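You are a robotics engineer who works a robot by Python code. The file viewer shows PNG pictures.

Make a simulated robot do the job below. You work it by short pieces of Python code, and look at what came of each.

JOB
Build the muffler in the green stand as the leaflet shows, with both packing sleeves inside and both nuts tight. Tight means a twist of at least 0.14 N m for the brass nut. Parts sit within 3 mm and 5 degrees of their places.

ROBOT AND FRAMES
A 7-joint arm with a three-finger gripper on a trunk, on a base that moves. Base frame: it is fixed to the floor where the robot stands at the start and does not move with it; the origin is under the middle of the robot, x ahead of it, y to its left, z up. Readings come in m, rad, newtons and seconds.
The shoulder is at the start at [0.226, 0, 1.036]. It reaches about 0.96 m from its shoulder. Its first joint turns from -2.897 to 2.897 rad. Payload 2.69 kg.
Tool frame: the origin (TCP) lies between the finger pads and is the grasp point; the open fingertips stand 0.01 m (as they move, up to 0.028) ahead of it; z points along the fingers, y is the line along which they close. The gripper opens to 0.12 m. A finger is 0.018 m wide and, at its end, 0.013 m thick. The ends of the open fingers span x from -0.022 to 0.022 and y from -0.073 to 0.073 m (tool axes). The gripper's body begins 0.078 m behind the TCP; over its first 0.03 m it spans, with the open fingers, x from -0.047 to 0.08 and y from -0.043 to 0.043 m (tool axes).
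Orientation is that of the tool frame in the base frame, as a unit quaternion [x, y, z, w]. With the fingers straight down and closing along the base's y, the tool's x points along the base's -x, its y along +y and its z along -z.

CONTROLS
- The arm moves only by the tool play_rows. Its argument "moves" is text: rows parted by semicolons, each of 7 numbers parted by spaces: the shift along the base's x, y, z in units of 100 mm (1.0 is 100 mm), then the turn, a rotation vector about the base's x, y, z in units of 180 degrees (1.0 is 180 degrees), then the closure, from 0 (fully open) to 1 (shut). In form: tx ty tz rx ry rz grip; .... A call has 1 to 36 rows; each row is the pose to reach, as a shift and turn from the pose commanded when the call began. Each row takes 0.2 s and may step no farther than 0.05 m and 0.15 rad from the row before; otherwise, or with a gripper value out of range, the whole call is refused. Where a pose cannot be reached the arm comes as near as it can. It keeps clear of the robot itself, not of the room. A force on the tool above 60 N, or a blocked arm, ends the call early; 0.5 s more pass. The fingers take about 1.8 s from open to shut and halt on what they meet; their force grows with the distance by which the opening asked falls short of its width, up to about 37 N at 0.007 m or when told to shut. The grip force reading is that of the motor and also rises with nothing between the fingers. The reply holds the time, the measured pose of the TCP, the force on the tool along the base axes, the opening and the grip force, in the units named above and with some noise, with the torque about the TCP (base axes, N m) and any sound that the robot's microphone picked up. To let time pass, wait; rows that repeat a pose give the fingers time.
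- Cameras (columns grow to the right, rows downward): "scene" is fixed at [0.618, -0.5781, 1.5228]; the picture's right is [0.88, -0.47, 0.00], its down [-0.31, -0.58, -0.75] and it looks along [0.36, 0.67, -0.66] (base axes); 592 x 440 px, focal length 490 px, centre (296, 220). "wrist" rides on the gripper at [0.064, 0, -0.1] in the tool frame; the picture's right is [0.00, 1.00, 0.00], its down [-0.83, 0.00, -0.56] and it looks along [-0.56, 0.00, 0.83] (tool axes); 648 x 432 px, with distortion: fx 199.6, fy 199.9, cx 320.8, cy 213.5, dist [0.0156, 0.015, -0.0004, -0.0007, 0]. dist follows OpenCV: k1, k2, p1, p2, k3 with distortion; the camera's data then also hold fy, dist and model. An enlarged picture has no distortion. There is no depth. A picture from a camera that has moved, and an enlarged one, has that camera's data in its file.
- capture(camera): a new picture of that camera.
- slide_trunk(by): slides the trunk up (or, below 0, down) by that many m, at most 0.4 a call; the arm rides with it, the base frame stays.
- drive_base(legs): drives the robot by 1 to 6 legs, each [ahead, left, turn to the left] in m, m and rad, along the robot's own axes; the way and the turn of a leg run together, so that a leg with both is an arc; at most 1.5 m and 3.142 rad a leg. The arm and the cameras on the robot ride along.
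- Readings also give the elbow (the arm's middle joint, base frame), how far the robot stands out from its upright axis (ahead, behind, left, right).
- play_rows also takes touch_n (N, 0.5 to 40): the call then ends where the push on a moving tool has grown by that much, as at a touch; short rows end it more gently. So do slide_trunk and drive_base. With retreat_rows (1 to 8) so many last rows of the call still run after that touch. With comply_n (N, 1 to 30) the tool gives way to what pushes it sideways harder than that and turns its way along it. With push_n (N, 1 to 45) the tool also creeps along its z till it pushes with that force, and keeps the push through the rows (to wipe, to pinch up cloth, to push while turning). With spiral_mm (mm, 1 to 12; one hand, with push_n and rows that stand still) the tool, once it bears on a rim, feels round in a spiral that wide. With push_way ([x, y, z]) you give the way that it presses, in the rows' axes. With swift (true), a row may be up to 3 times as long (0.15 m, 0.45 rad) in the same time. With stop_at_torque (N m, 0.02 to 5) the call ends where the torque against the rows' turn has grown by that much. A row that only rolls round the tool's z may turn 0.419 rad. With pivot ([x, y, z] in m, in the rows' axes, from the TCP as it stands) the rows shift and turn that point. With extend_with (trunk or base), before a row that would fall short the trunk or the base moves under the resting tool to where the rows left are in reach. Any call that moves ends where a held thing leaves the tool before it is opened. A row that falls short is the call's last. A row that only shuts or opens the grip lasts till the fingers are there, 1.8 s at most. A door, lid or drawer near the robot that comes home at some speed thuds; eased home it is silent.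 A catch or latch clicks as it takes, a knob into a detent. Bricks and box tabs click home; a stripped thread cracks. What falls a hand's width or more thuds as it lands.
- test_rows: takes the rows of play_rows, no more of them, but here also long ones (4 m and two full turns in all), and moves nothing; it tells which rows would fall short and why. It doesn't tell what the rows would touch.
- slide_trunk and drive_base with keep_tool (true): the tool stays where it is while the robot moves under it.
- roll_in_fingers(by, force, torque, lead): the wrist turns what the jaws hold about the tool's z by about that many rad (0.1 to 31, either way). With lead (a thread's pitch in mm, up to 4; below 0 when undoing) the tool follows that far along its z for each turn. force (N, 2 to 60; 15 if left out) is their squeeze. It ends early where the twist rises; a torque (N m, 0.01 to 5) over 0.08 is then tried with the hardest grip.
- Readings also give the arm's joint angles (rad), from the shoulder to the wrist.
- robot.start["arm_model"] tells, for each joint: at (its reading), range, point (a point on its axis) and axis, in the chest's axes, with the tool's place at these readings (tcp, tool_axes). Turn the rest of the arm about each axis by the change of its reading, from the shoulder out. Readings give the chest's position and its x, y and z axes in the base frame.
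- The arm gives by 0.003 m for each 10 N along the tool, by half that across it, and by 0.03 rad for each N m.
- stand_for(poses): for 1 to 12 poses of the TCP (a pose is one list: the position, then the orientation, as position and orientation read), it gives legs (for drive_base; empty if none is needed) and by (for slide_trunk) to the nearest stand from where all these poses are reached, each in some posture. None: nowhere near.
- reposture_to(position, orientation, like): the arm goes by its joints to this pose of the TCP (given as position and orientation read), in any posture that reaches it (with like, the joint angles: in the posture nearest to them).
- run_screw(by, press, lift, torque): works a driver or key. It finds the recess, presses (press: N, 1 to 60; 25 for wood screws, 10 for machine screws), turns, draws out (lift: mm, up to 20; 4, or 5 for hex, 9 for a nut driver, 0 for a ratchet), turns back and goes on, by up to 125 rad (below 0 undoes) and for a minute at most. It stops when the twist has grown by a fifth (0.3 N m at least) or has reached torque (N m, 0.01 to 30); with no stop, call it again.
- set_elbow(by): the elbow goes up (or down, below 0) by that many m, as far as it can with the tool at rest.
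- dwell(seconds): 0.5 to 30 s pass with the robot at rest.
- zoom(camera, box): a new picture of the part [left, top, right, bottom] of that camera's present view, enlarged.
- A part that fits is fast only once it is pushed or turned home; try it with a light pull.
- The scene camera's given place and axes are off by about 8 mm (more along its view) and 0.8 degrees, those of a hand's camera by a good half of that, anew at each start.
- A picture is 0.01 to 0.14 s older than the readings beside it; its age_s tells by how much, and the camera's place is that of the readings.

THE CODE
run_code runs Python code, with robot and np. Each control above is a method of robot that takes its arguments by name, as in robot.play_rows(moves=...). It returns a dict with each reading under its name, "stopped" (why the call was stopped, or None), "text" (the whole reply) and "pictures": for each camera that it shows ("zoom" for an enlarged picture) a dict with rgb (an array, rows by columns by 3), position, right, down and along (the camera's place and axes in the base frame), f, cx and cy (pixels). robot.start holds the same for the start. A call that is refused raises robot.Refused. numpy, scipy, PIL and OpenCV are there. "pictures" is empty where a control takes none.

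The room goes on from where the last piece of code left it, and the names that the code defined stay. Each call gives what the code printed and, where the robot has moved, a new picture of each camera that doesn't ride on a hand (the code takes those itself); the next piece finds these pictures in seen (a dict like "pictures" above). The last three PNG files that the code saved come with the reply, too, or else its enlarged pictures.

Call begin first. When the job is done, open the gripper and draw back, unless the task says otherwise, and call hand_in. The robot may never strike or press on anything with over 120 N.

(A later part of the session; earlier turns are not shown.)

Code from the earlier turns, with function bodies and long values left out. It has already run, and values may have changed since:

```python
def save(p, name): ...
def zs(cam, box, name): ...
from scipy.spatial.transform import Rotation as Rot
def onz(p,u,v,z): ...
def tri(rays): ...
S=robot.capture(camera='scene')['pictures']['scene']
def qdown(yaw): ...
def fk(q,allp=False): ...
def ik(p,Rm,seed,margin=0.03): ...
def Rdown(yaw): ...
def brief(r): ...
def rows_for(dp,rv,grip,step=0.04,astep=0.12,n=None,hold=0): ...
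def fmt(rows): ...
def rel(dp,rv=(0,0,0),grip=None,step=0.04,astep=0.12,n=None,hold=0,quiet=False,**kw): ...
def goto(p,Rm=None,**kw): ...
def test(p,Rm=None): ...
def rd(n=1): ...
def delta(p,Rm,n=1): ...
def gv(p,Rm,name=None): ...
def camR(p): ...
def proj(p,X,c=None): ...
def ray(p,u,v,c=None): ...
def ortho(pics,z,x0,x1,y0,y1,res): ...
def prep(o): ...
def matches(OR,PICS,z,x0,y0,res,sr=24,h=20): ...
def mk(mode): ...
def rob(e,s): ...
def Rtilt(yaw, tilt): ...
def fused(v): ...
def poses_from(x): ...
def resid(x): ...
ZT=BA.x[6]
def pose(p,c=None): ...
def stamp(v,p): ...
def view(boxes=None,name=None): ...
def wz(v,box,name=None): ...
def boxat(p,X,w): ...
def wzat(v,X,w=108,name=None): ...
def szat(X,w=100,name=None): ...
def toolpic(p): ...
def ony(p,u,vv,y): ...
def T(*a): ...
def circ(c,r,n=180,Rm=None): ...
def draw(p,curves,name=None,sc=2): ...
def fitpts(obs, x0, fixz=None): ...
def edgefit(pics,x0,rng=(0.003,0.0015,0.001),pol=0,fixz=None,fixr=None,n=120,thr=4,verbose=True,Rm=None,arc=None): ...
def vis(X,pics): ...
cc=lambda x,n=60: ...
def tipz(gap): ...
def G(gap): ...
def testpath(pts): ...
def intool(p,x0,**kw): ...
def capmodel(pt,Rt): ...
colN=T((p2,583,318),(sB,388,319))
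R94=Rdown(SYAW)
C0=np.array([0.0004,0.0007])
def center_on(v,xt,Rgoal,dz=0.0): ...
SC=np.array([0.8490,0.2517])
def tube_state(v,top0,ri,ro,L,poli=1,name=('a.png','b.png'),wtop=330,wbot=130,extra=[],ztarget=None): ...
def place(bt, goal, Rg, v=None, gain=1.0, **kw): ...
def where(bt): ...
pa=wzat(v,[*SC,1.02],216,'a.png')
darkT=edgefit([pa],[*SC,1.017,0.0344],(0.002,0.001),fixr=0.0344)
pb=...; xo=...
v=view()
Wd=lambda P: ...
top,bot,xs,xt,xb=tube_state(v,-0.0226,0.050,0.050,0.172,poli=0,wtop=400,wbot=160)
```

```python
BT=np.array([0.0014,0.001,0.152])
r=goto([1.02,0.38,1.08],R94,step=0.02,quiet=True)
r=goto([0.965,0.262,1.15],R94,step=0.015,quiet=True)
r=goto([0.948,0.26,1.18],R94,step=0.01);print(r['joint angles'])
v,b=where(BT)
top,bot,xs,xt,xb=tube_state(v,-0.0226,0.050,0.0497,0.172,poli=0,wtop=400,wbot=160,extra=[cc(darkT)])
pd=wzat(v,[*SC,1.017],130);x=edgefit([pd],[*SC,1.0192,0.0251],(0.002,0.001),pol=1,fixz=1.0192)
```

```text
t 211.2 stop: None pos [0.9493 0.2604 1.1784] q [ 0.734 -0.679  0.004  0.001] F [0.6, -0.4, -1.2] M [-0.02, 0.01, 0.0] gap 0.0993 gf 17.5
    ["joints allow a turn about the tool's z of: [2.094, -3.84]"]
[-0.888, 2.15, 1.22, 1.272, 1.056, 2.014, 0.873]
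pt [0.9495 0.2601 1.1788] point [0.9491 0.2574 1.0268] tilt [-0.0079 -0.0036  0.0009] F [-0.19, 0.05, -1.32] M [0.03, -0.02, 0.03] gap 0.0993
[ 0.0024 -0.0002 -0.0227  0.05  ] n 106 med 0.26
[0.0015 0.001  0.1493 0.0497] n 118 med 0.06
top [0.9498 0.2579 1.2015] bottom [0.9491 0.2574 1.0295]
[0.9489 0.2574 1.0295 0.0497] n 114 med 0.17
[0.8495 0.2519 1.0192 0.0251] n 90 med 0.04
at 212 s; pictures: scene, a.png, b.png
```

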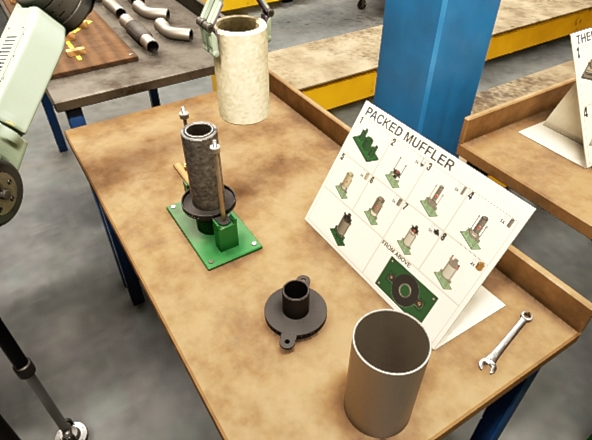

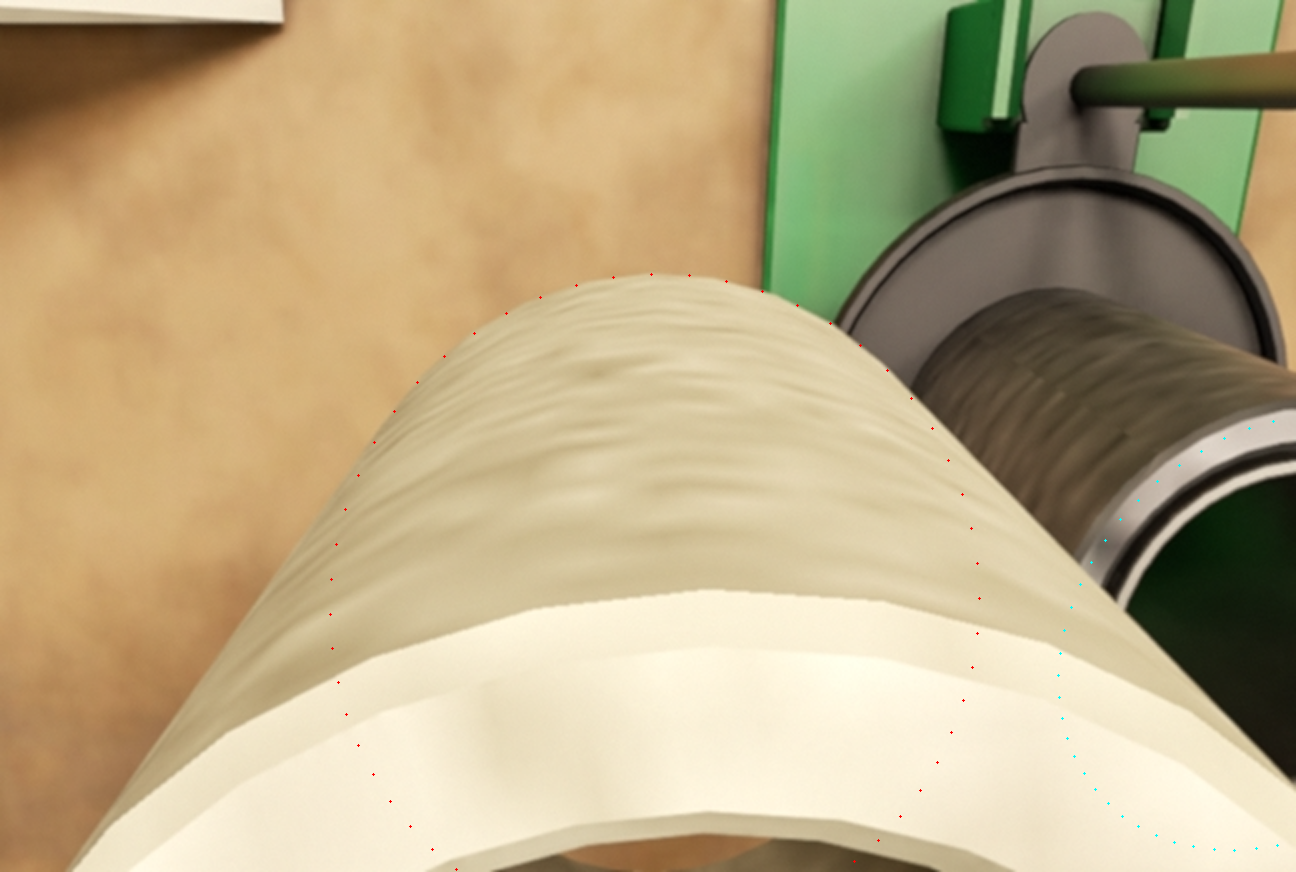

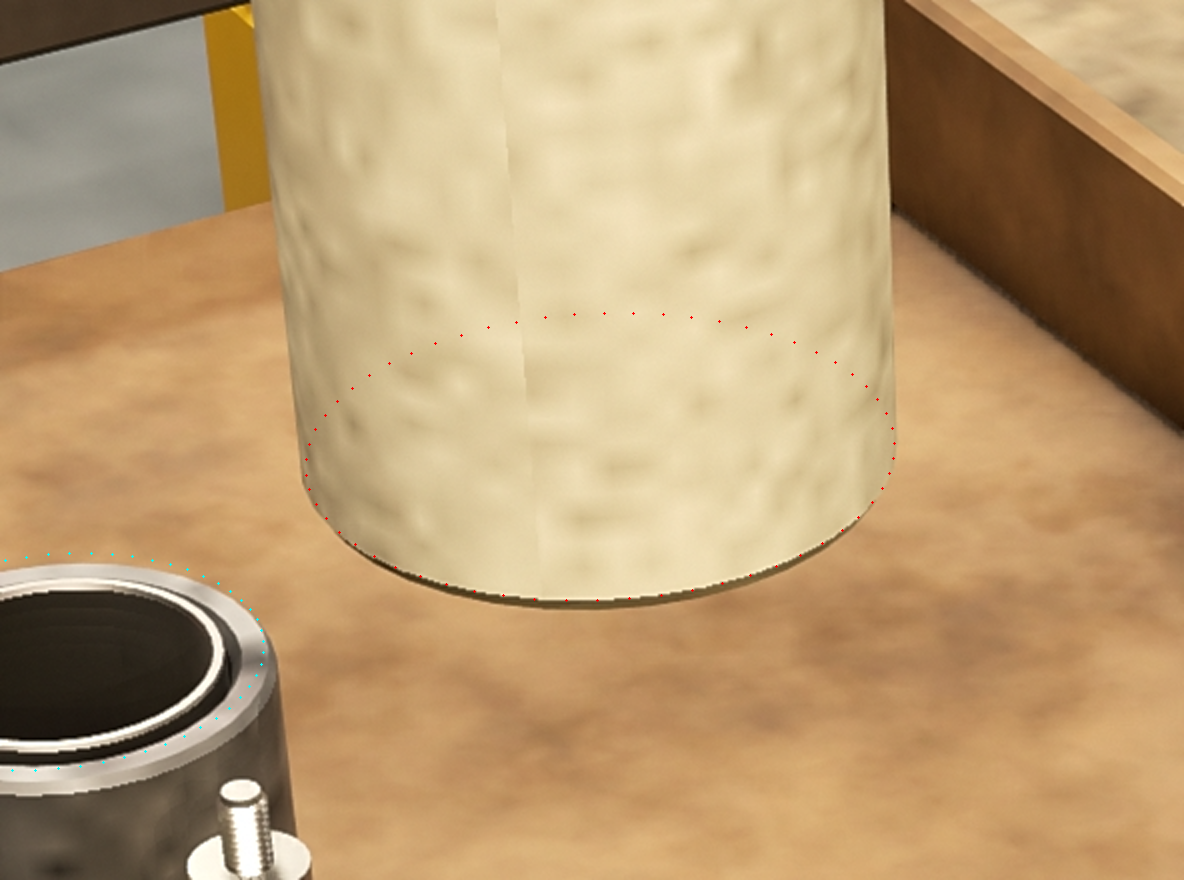

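```python
BT=np.array([0.0015,0.001,0.152]);TG=np.array([0.8495,0.2521])
place(BT,[*TG,1.028],R94,v=v,gain=0.5,step=0.01,touch_n=2)
v,b=where(BT)
place(BT,[*TG,1.024],R94,v=v,gain=0.3,n=2,hold=1,quiet=True)
v,b=where(BT)
pbot=wzat(v,b+[0,-0.05,-0.03],150);ps=szat(b,100)
ex=[circ(b+[0,0,0.0025],0.0497,60),circ([*TG,1.0155],0.0354,60),circ([*SC,0.848],0.0592,80),circ(colN,0.0095,30),circ([*TG,0.95],0.0354,60)]
draw(pbot,ex,'a.png');draw(ps,ex,'b.png');
```

```text
t 216.2 stop: None pos [0.8507 0.2547 1.1811] q [ 0.736 -0.677  0.001  0.002] F [0.2, 0.3, -1.0] M [0.03, 0.03, 0.0] gap 0.0993 gf 17.4
    ["joints allow a turn about the tool's z of: [2.269, -3.665]"]
pt [0.8501 0.2546 1.1812] point [0.8488 0.2523 1.0292] tilt [-0.0043  0.0034  0.0083] F [0.3, 0.2, -1.49] M [-0.01, 0.01, -0.01] gap 0.0993
pt [0.8509 0.254  1.1755] point [0.8501 0.2529 1.0235] tilt [ 0.0029 -0.0005  0.0004] F [-0.08, 0.06, -1.01] M [-0.04, 0.01, 0.01] gap 0.0993
at 218 s; pictures: scene, a.png, b.png
```

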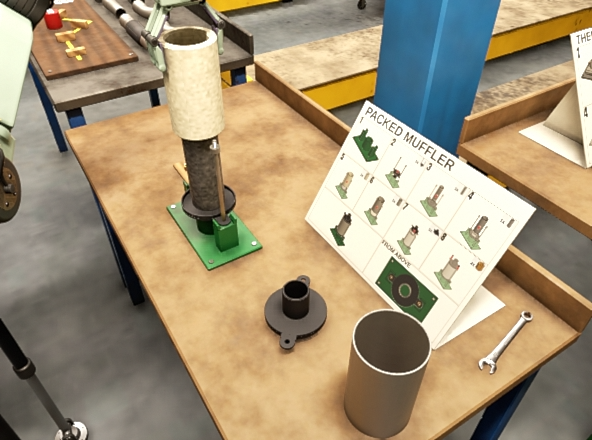

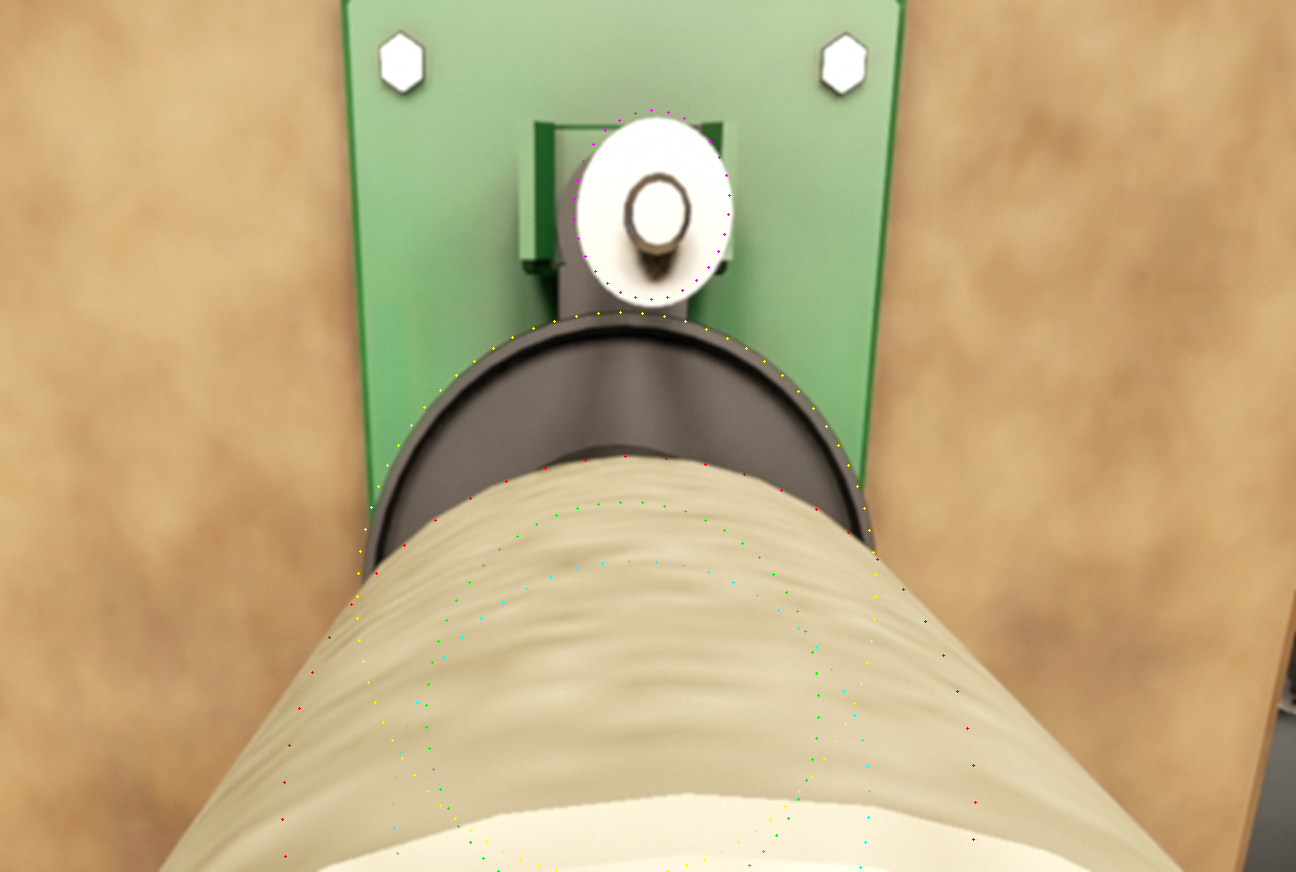

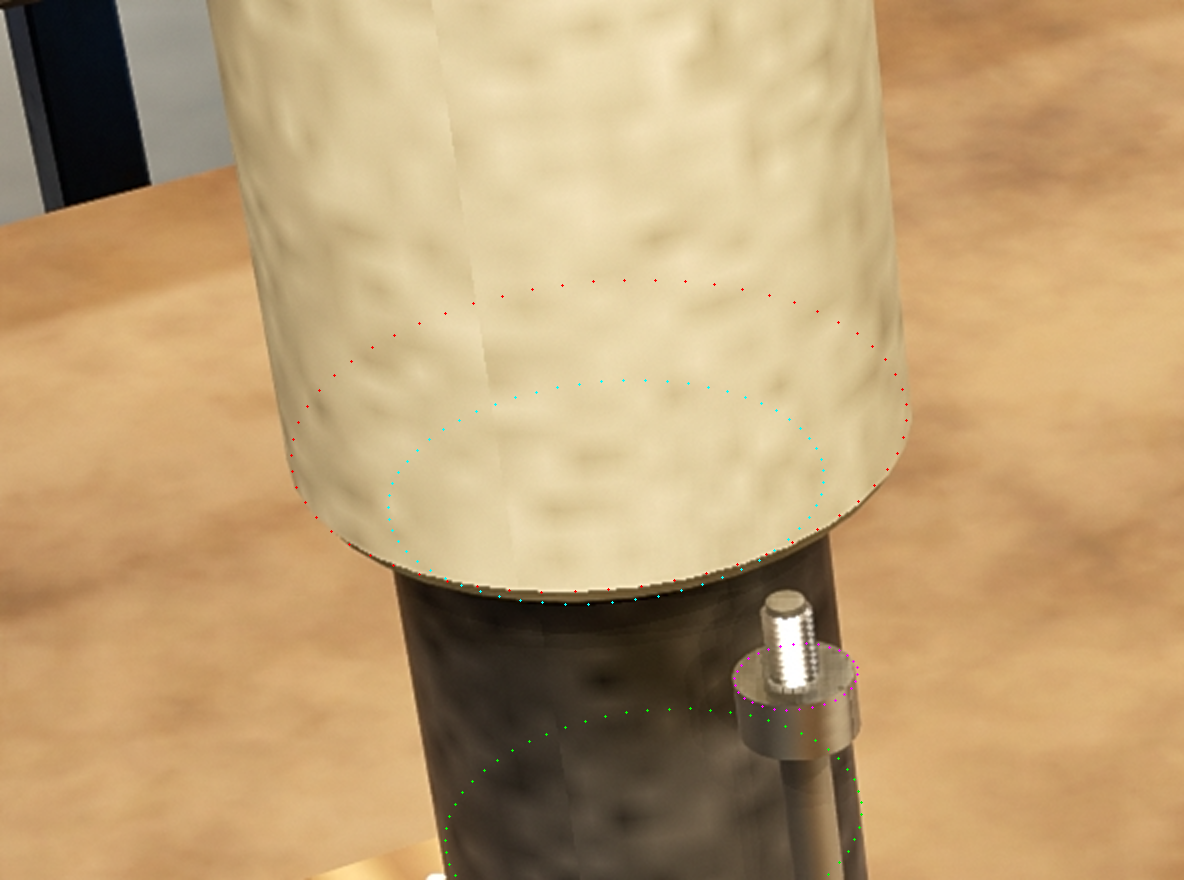

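```python
def slide_down(BT,TG,zs,zfloor=0.838,touch=4):
    v,b=where(BT)
    for z in zs:
        d=np.clip((TG-b[:2])*0.7,-0.001,0.001)
        r=rel([d[0],d[1],z-b[2]],step=0.002 if b[2]>1.01 else 0.004,touch_n=touch,quiet=True)
        v,b=where(BT)
        if r['stopped']: return v,b,r
    if zfloor is not None:
        r=rel([0,0,zfloor-b[2]],step=0.001,touch_n=touch,quiet=True)
        v,b=where(BT)
    return v,b,r
v,b,r=slide_down(BT,TG,[1.0,0.95,0.90,0.85])
ptop=wzat(v,v['pt']+[0,0,0.021],400,'a.png');x=intool(ptop,xt,rng=(0.003,0.001),fixr=0.05)
ps=szat([*SC,0.85],90);draw(ps,[circ([*SC,0.8435],0.0497,60)],'b.png');
```

```text
pt [0.851  0.254  1.1754] point [0.8502 0.2529 1.0234] tilt [ 0.0029 -0.0005  0.0004] F [-0.05, -0.15, -0.69] M [-0.01, -0.02, 0.01] gap 0.0993
pt [0.8508 0.2538 1.1542] point [0.8501 0.2527 1.0022] tilt [ 0.0033 -0.0012  0.0003] F [-0.21, 0.12, -1.24] M [0.0, -0.05, 0.05] gap 0.0993
pt [0.8501 0.2527 1.0997] point [0.8494 0.2516 0.9477] tilt [ 0.0027 -0.0013 -0.0001] F [-0.41, -0.1, -0.71] M [0.02, 0.02, 0.01] gap 0.0993
pt [0.8512 0.2527 1.0526] point [0.8504 0.2517 0.9006] tilt [ 0.0034 -0.0006 -0.0001] F [-0.23, 0.76, -1.35] M [0.01, 0.01, 0.02] gap 0.0993
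pt [0.8487 0.2544 1.0024] point [0.8479 0.2533 0.8504] tilt [ 0.0031 -0.001  -0.0012] F [-0.34, -0.3, -1.3] M [0.05, 0.0, -0.02] gap 0.0993
t 235.6 stop: stopped in row 13: the force on the tool changed by as much as was asked; the commanded pose now lies on the row's line, as far along as the tool got pos [0.85   0.2539 0.9937] q [ 0.733 -0.68   0.    -0.002] F [-0.3, 1.0, 0.0] M [-0.02, -0.05, 0.03] gap 0.0993 gf 17.5
    ["joints allow a turn about the tool's z of: [2.443, -0.873]", "stopped in row 13: the force on the tool changed by as much as was asked; the commanded pose now lies on the row's line, as far along as the tool got"]
pt [0.8497 0.2539 0.9946] point [0.8491 0.2528 0.8426] tilt [ 0.0032 -0.0019  0.0001] F [-0.41, 0.46, 0.08] M [-0.04, -0.07, 0.02] gap 0.0993
[ 0.0024 -0.0002 -0.0226  0.05  ] n 107 med 0.25
at 236 s; pictures: scene, a.png, b.png
```

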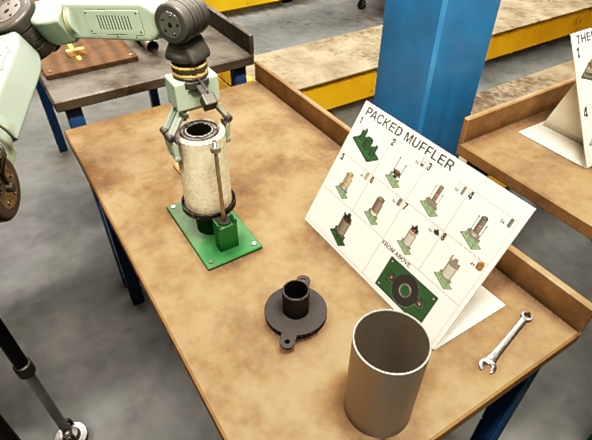

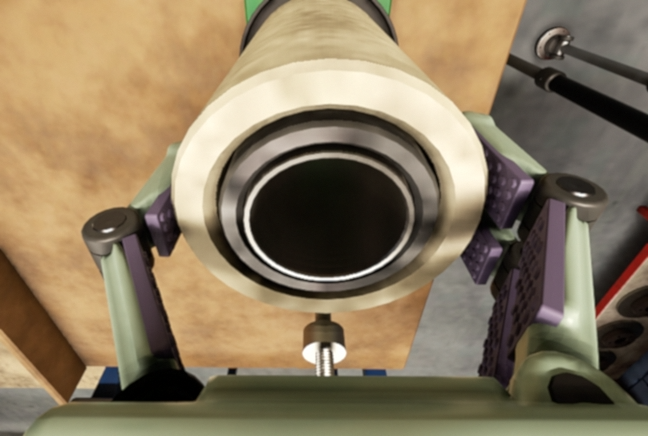

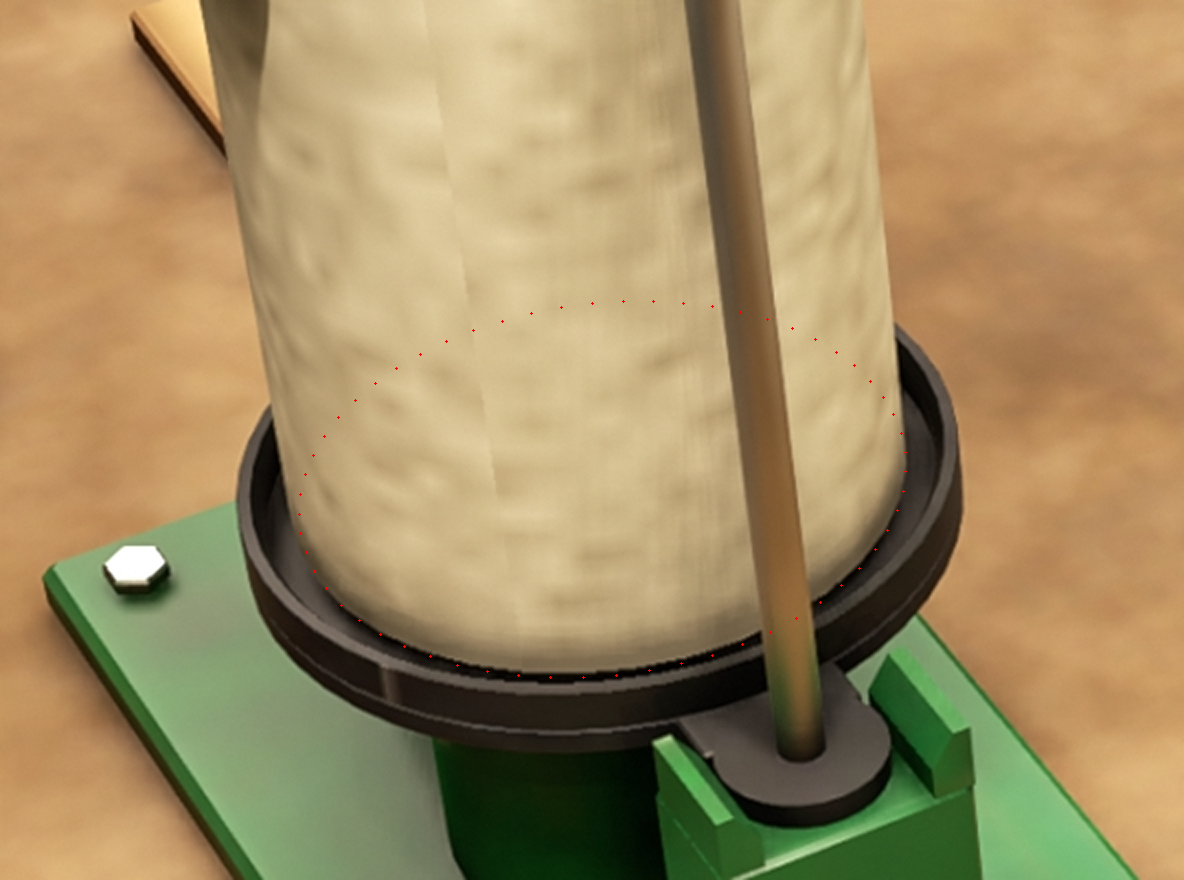

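```python
r=rel([0,0,0],grip=0.0,n=1,hold=1,quiet=True)
r=rel([0,0,0.095],step=0.02,quiet=True)
v=view();pa=wzat(v,[*SC,1.02],240,'a.png')
ps=szat([*SC,1.0],110)
lightT=edgefit([pa,ps],[*SC,1.0155,0.0497],(0.002,0.001))
x=edgefit([pa,ps],[*SC,1.019,0.0251],(0.0015,0.001),pol=1)
sh=robot.zoom(camera='scene',box=[330,295,450,385])['pictures']['zoom']
shell=fitpts([(S,[(391,310),(391,374),(351,338),(431,345)])],[0.935,-0.27,0.939,0.054],fixz=0.939)
shell=edgefit([sh],[*shell[:2],0.939,0.053],(0.004,0.002,0.001),pol=1,fixz=0.939)
draw(sh,[cc(shell),circ([*shell[:2],ZT],0.055)],'b.png')
testpath([([0.9,0.0,1.08],R94),([shell[0],shell[1],1.0],R94),([shell[0],shell[1],0.912],R94),([shell[0],shell[1],1.0],R94),([0.92,-0.2,1.04],R94),([0.95,0.1,1.1],R94),([0.96,0.26,1.178],R94)])
```

```text
[0.8491 0.2525 1.0141 0.0503] n 199 med 0.08
[0.8492 0.2514 1.0193 0.0251] n 235 med 0.08
[ 0.9326 -0.2769  0.939   0.0542] rms mm 0.785914024783922
[ 0.9341 -0.2771  0.939   0.0524] n 120 med 0.05
every row is in reach
at 240 s; pictures: scene, a.png, b.png
```

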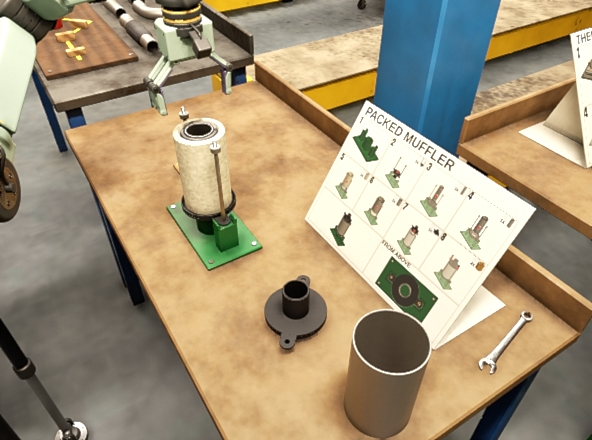

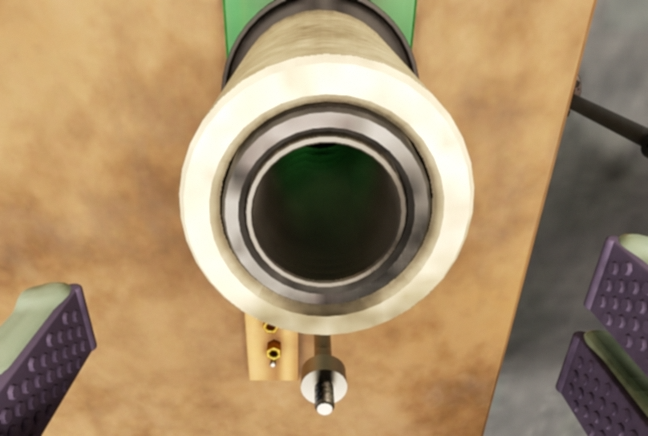

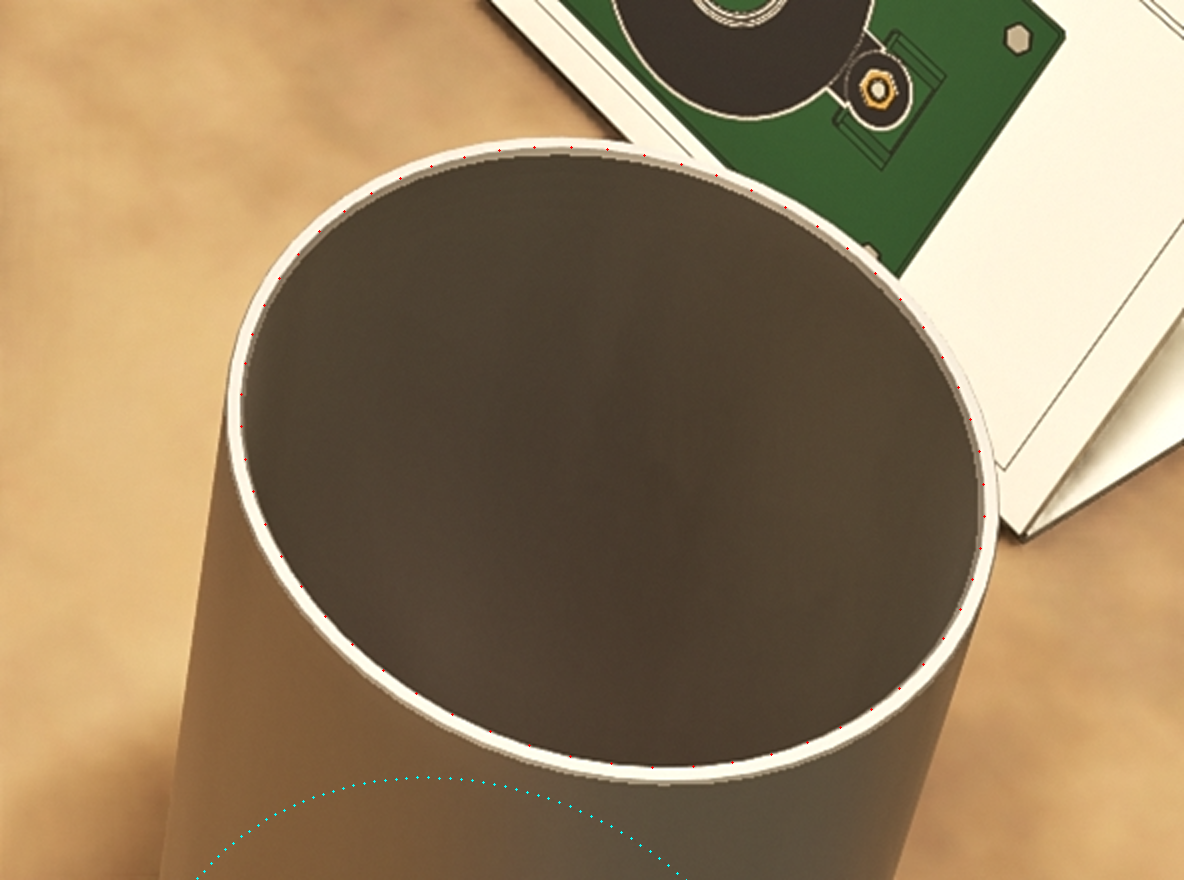

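```python
r=goto([0.9,0.02,1.08],R94,quiet=True)
vc=view();pc1=wzat(vc,[0.9,-0.05,0.8],130);print(vc['r']['elbow'])
r=goto([0.91,-0.13,1.02],R94,quiet=True)
vc=view();pc2=wzat(vc,[0.9,-0.05,0.8],150);print(vc['r']['elbow'])
r=goto([shell[0],shell[1],0.985],R94,step=0.02)
v=view();pb=wzat(v,shell[:3],300);print(v['r']['elbow'],v['q'])
x=edgefit([pb,sh],shell,(0.003,0.001,0.001),pol=1)
xt=intool(pb,[0,0,0.046,0.0524],rng=(0.003,0.001),pol=1,fixr=x[3]);print(v['pt'],Rot.from_matrix(v['Rt']@R94.T).as_rotvec())
xo=intool(pb,[*xt[:3],0.0545],rng=(0.0015,0.001),fixz=xt[2],pol=-1);
draw(toolpic(pb),[cc(xt),cc(xo)],'b.png');save(pc1,'a.png');save(pc2,'c.png')
```

```text
[0.7486, 0.3337, 1.217]
[0.786, 0.203, 1.1881]
t 247.6 stop: None pos [ 0.9338 -0.2783  0.982 ] q [ 0.734 -0.68   0.     0.   ] F [0.4, 0.0, 0.0] M [0.0, -0.01, -0.01] gap 0.1195 gf 0.0
    ["joints allow a turn about the tool's z of: [2.618, -3.316]"]
[0.744, 0.0191, 1.1387] [0.489, 1.883, 1.689, 0.597, 1.299, 1.759, 0.391]
[ 0.9328 -0.2785  0.9414  0.0521] n 217 med 0.1
[-0.0007  0.0014  0.0414  0.0521] n 109 med 0.06
[ 0.934  -0.279   0.9823] [-0.0035 -0.0039  0.0011]
[-0.0007  0.0014  0.0414  0.0541] n 93 med 0.06
at 248 s; pictures: scene, b.png, a.png, c.png
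```

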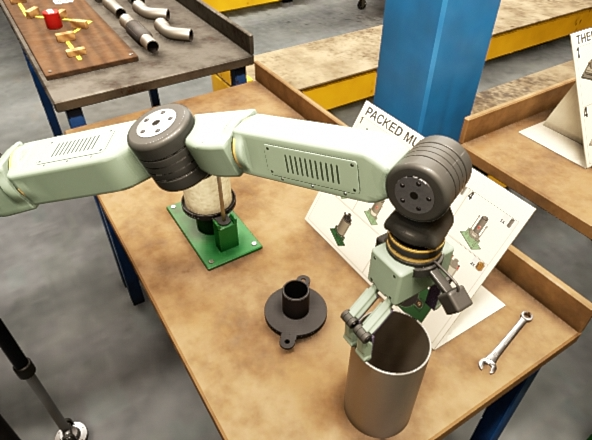

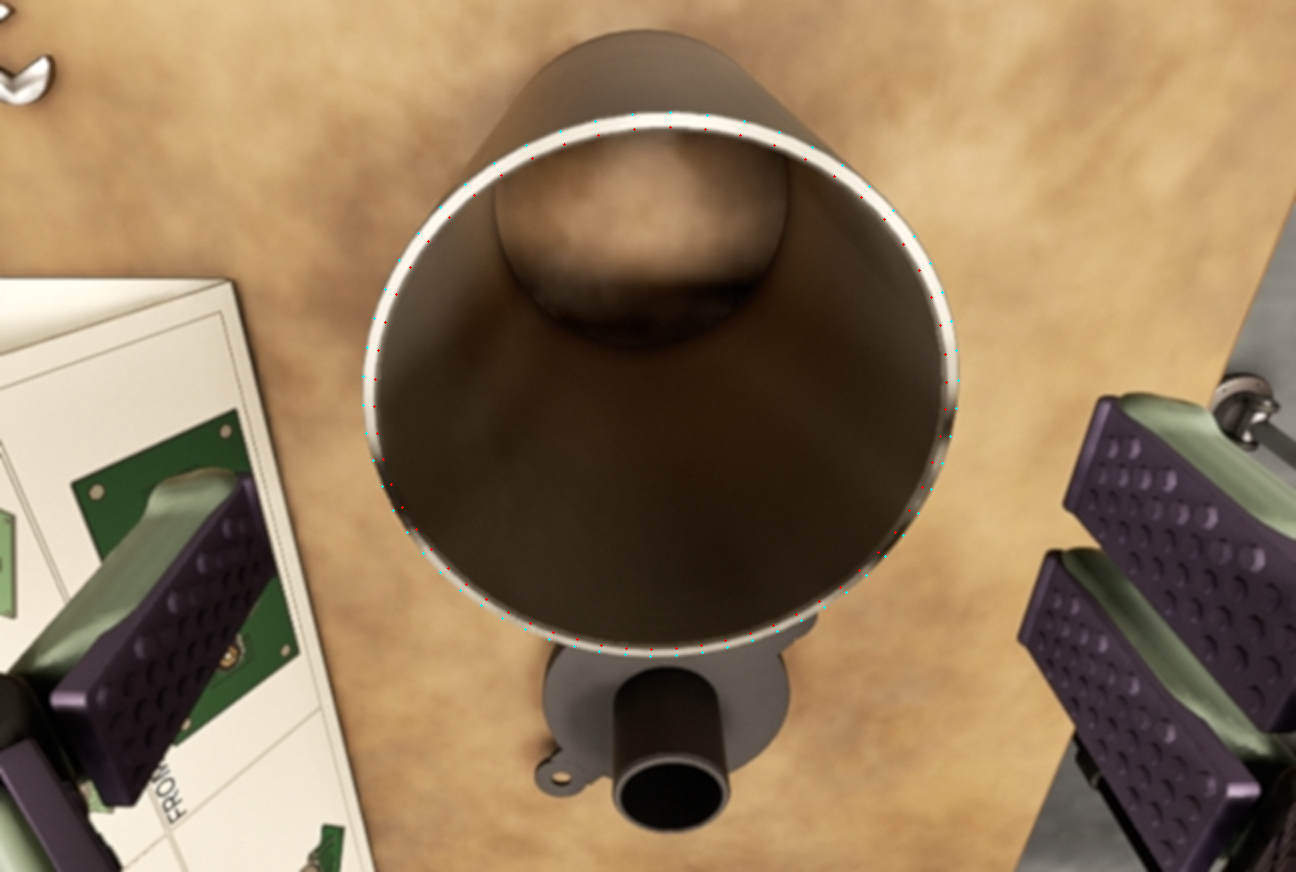

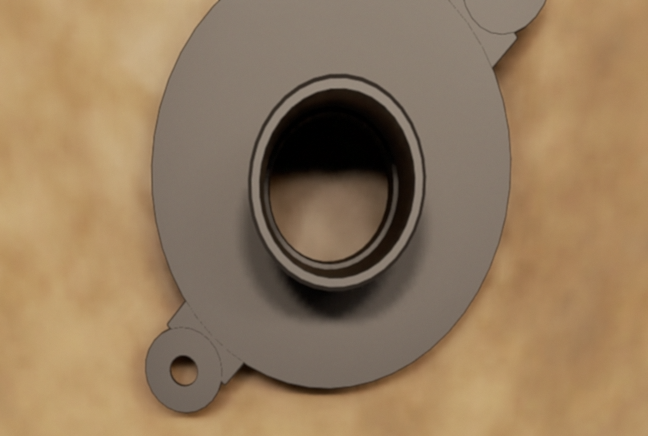

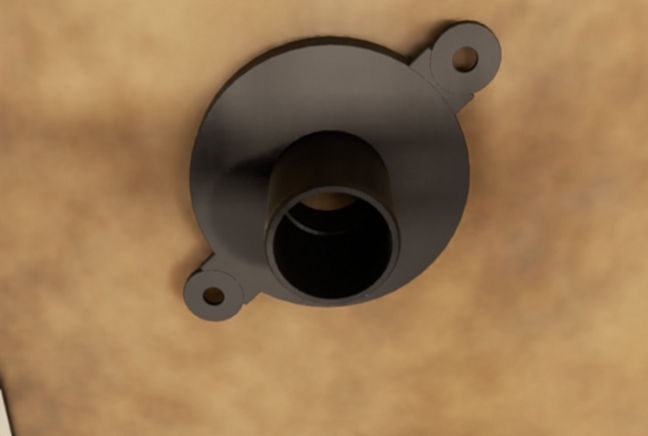

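```python
r=rel([-0.0007,0.001,-0.024],[0.001,0.001,0],n=4,hold=1,quiet=True)
v=view();pb=wzat(v,shell[:3],330)
xt=intool(pb,[0,0,0.017,0.0521],rng=(0.003,0.001),pol=1,fixr=0.0521);print(v['pt'],Rot.from_matrix(v['Rt']@R94.T).as_rotvec())
d=v['Rt']@np.array([*(xt[:2]-C0),0])
r=rel([d[0],d[1],-(xt[2]+0.028)],step=0.005,touch_n=3)
v=view();pb=wzat(v,shell[:3],420)
xt=intool(pb,[0,0,-0.028,0.0521],rng=(0.003,0.001),pol=1,fixr=0.0521);print(v['pt'],Rot.from_matrix(v['Rt']@R94.T).as_rotvec(),v['r']['elbow'])
draw(toolpic(pb),[cc(xt)],'b.png');
```

```text
[0.0019 0.0006 0.0172 0.0521] n 83 med 0.23
[ 0.9332 -0.2774  0.96  ] [-0.0025 -0.0041  0.0014]
t 252.0 stop: None pos [ 0.9339 -0.2791  0.9138] q [ 0.734 -0.68   0.003 -0.001] F [0.6, -0.2, -0.1] M [-0.02, 0.01, 0.01] gap 0.1195 gf 0.1
    ["joints allow a turn about the tool's z of: [2.618, -3.316]"]
[-0.0002  0.0007 -0.0264  0.0521] n 110 med 0.08
[ 0.9335 -0.2789  0.9139] [-0.002  -0.0042  0.0012] [0.767, 0.0391, 1.1109]
at 253 s; pictures: scene, b.png
```

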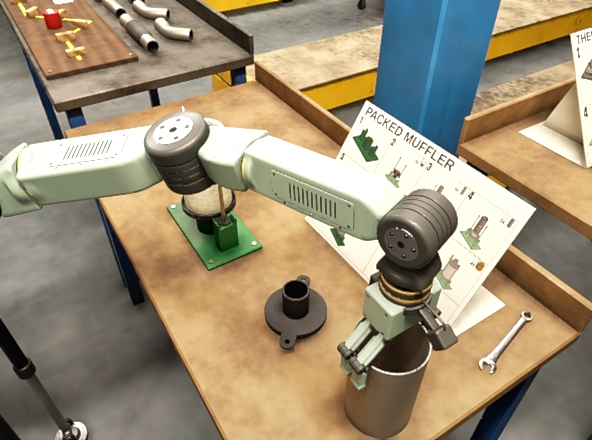

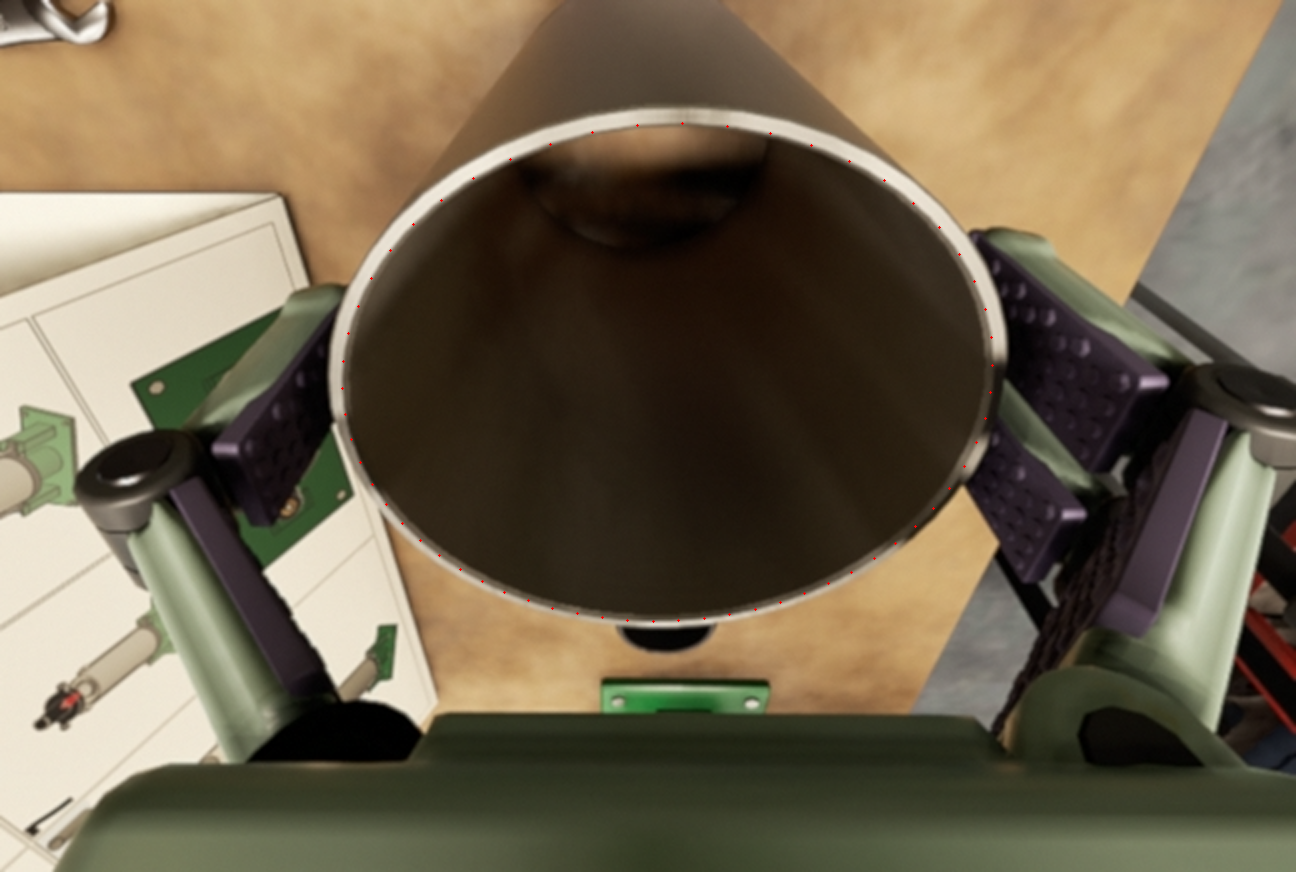

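```python
r=rel([0,0,0],grip=G(0.111),n=1,hold=1,quiet=True)
r=rel([0,0,0],grip=G(0.098),n=1,hold=3)
r=rel([0,0,0.04],n=5,hold=2)
v=view();Wd=lambda P:v['pt']+np.array(P)@v['Rt'].T
top,bot,xs,xt,xb=tube_state(v,-0.0264,0.0521,0.0543,0.179,poli=1,wtop=420,wbot=160)
```

```text
t 254.7 stop: None pos [ 0.9338 -0.2792  0.9139] q [ 0.734 -0.68   0.002  0.   ] F [0.4, -0.5, 0.4] M [-0.06, 0.21, 0.04] gap 0.1083 gf 37.1
    ['mean force: [-0.11, -0.34, 0.55]', "joints allow a turn about the tool's z of: [2.618, -3.316]"]
t 256.2 stop: None pos [ 0.9341 -0.279   0.9531] q [ 0.733 -0.68   0.    -0.001] F [-0.4, -0.6, -6.2] M [0.0, -0.01, 0.07] gap 0.1083 gf 36.5
    ['mean force: [0.53, 0.07, -5.78]', "joints allow a turn about the tool's z of: [2.618, -3.316]"]
[-0.0003  0.0005 -0.0262  0.0521] n 112 med 0.08
[-0.0008  0.0007  0.1528  0.0543] n 120 med 0.04
top [ 0.9335 -0.2783  0.9793] bottom [ 0.933  -0.2778  0.8003]
[ 0.9334 -0.2778  0.8003  0.0543] n 115 med 0.05
at 257 s; pictures: scene, a.png, b.png
```

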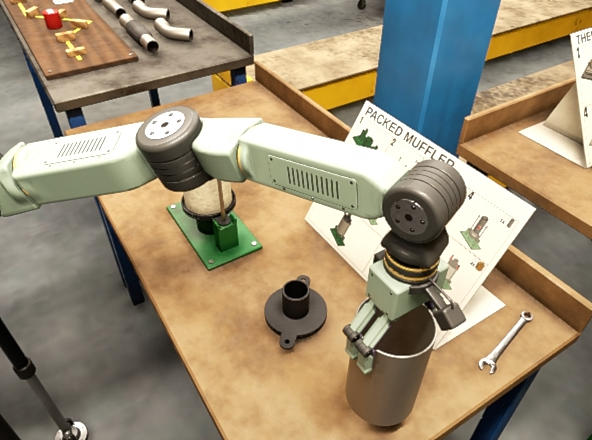

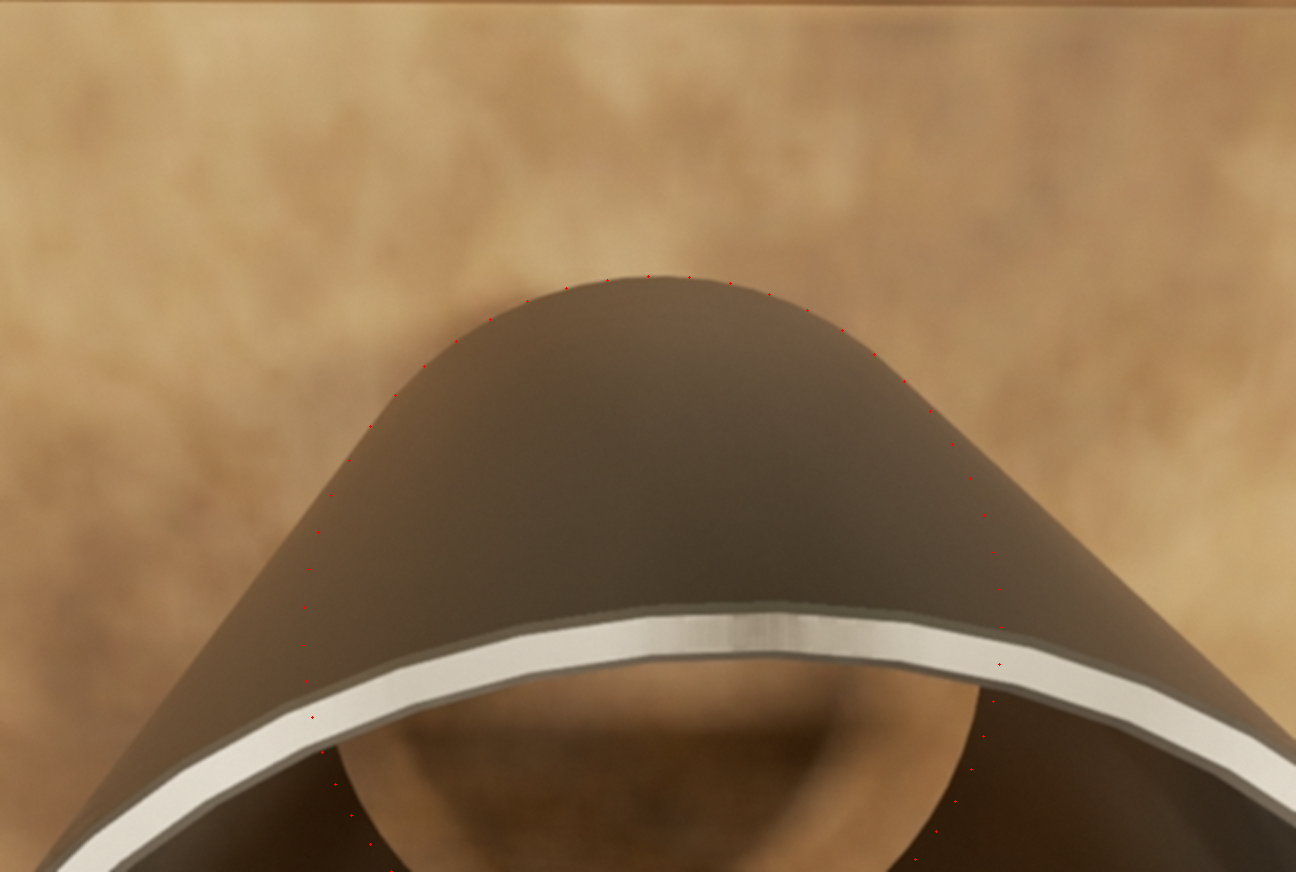

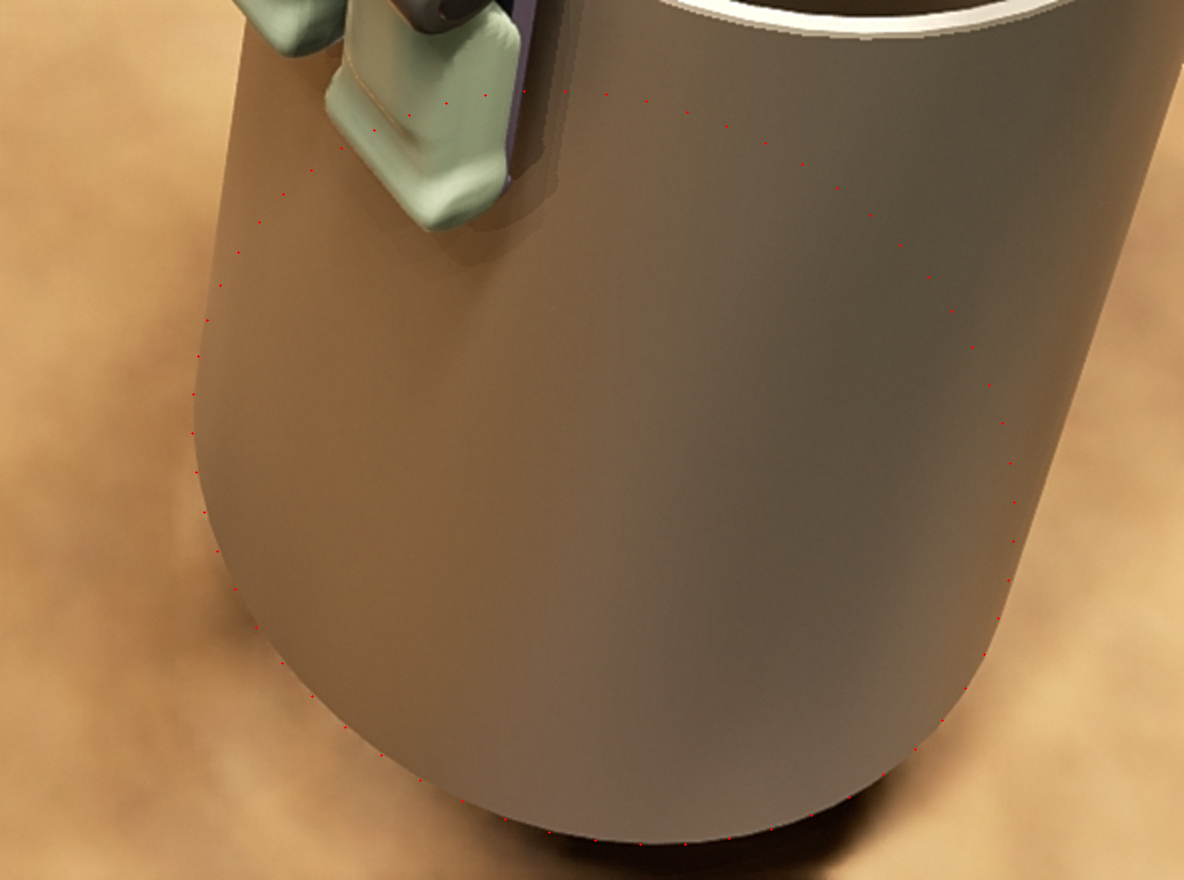

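```python
BT=np.array([-0.0008,0.0007,0.153])
r=goto([0.925,-0.24,1.04],R94,step=0.015,quiet=True)
r=goto([0.975,0.05,1.12],R94,step=0.02,quiet=True)
r=goto([0.978,0.262,1.16],R94,step=0.015,quiet=True)
r=goto([0.964,0.26,1.179],R94,step=0.005);print(r['joint angles'])
v,b=where(BT)
top,bot,xs,xt,xb=tube_state(v,-0.0264,0.0521,0.0543,0.179,poli=1,wtop=420,wbot=160,extra=[cc(lightT)])
```

```text
t 269.2 stop: None pos [0.9639 0.2587 1.1773] q [ 0.733 -0.681 -0.001  0.   ] F [0.1, -1.0, -5.9] M [0.03, -0.01, 0.02] gap 0.1083 gf 37.1
    ["joints allow a turn about the tool's z of: [2.094, -3.84]"]
[-0.843, 2.154, 1.255, 1.216, 1.079, 2.019, 0.902]
pt [0.9631 0.2587 1.1778] point [0.9622 0.2596 1.0248] tilt [ 0.001   0.0011 -0.0001] F [-0.3, 0.2, -5.91] M [-0.02, -0.03, -0.01] gap 0.1083
[-0.0003  0.0005 -0.0261  0.0521] n 109 med 0.08
[-0.0008  0.0008  0.1529  0.0543] n 120 med 0.04
top [0.9626 0.2589 1.2039] bottom [0.9621 0.2596 1.0249]
[0.9619 0.2588 1.0249 0.0543] n 120 med 0.13
at 270 s; pictures: scene, a.png, b.png
```

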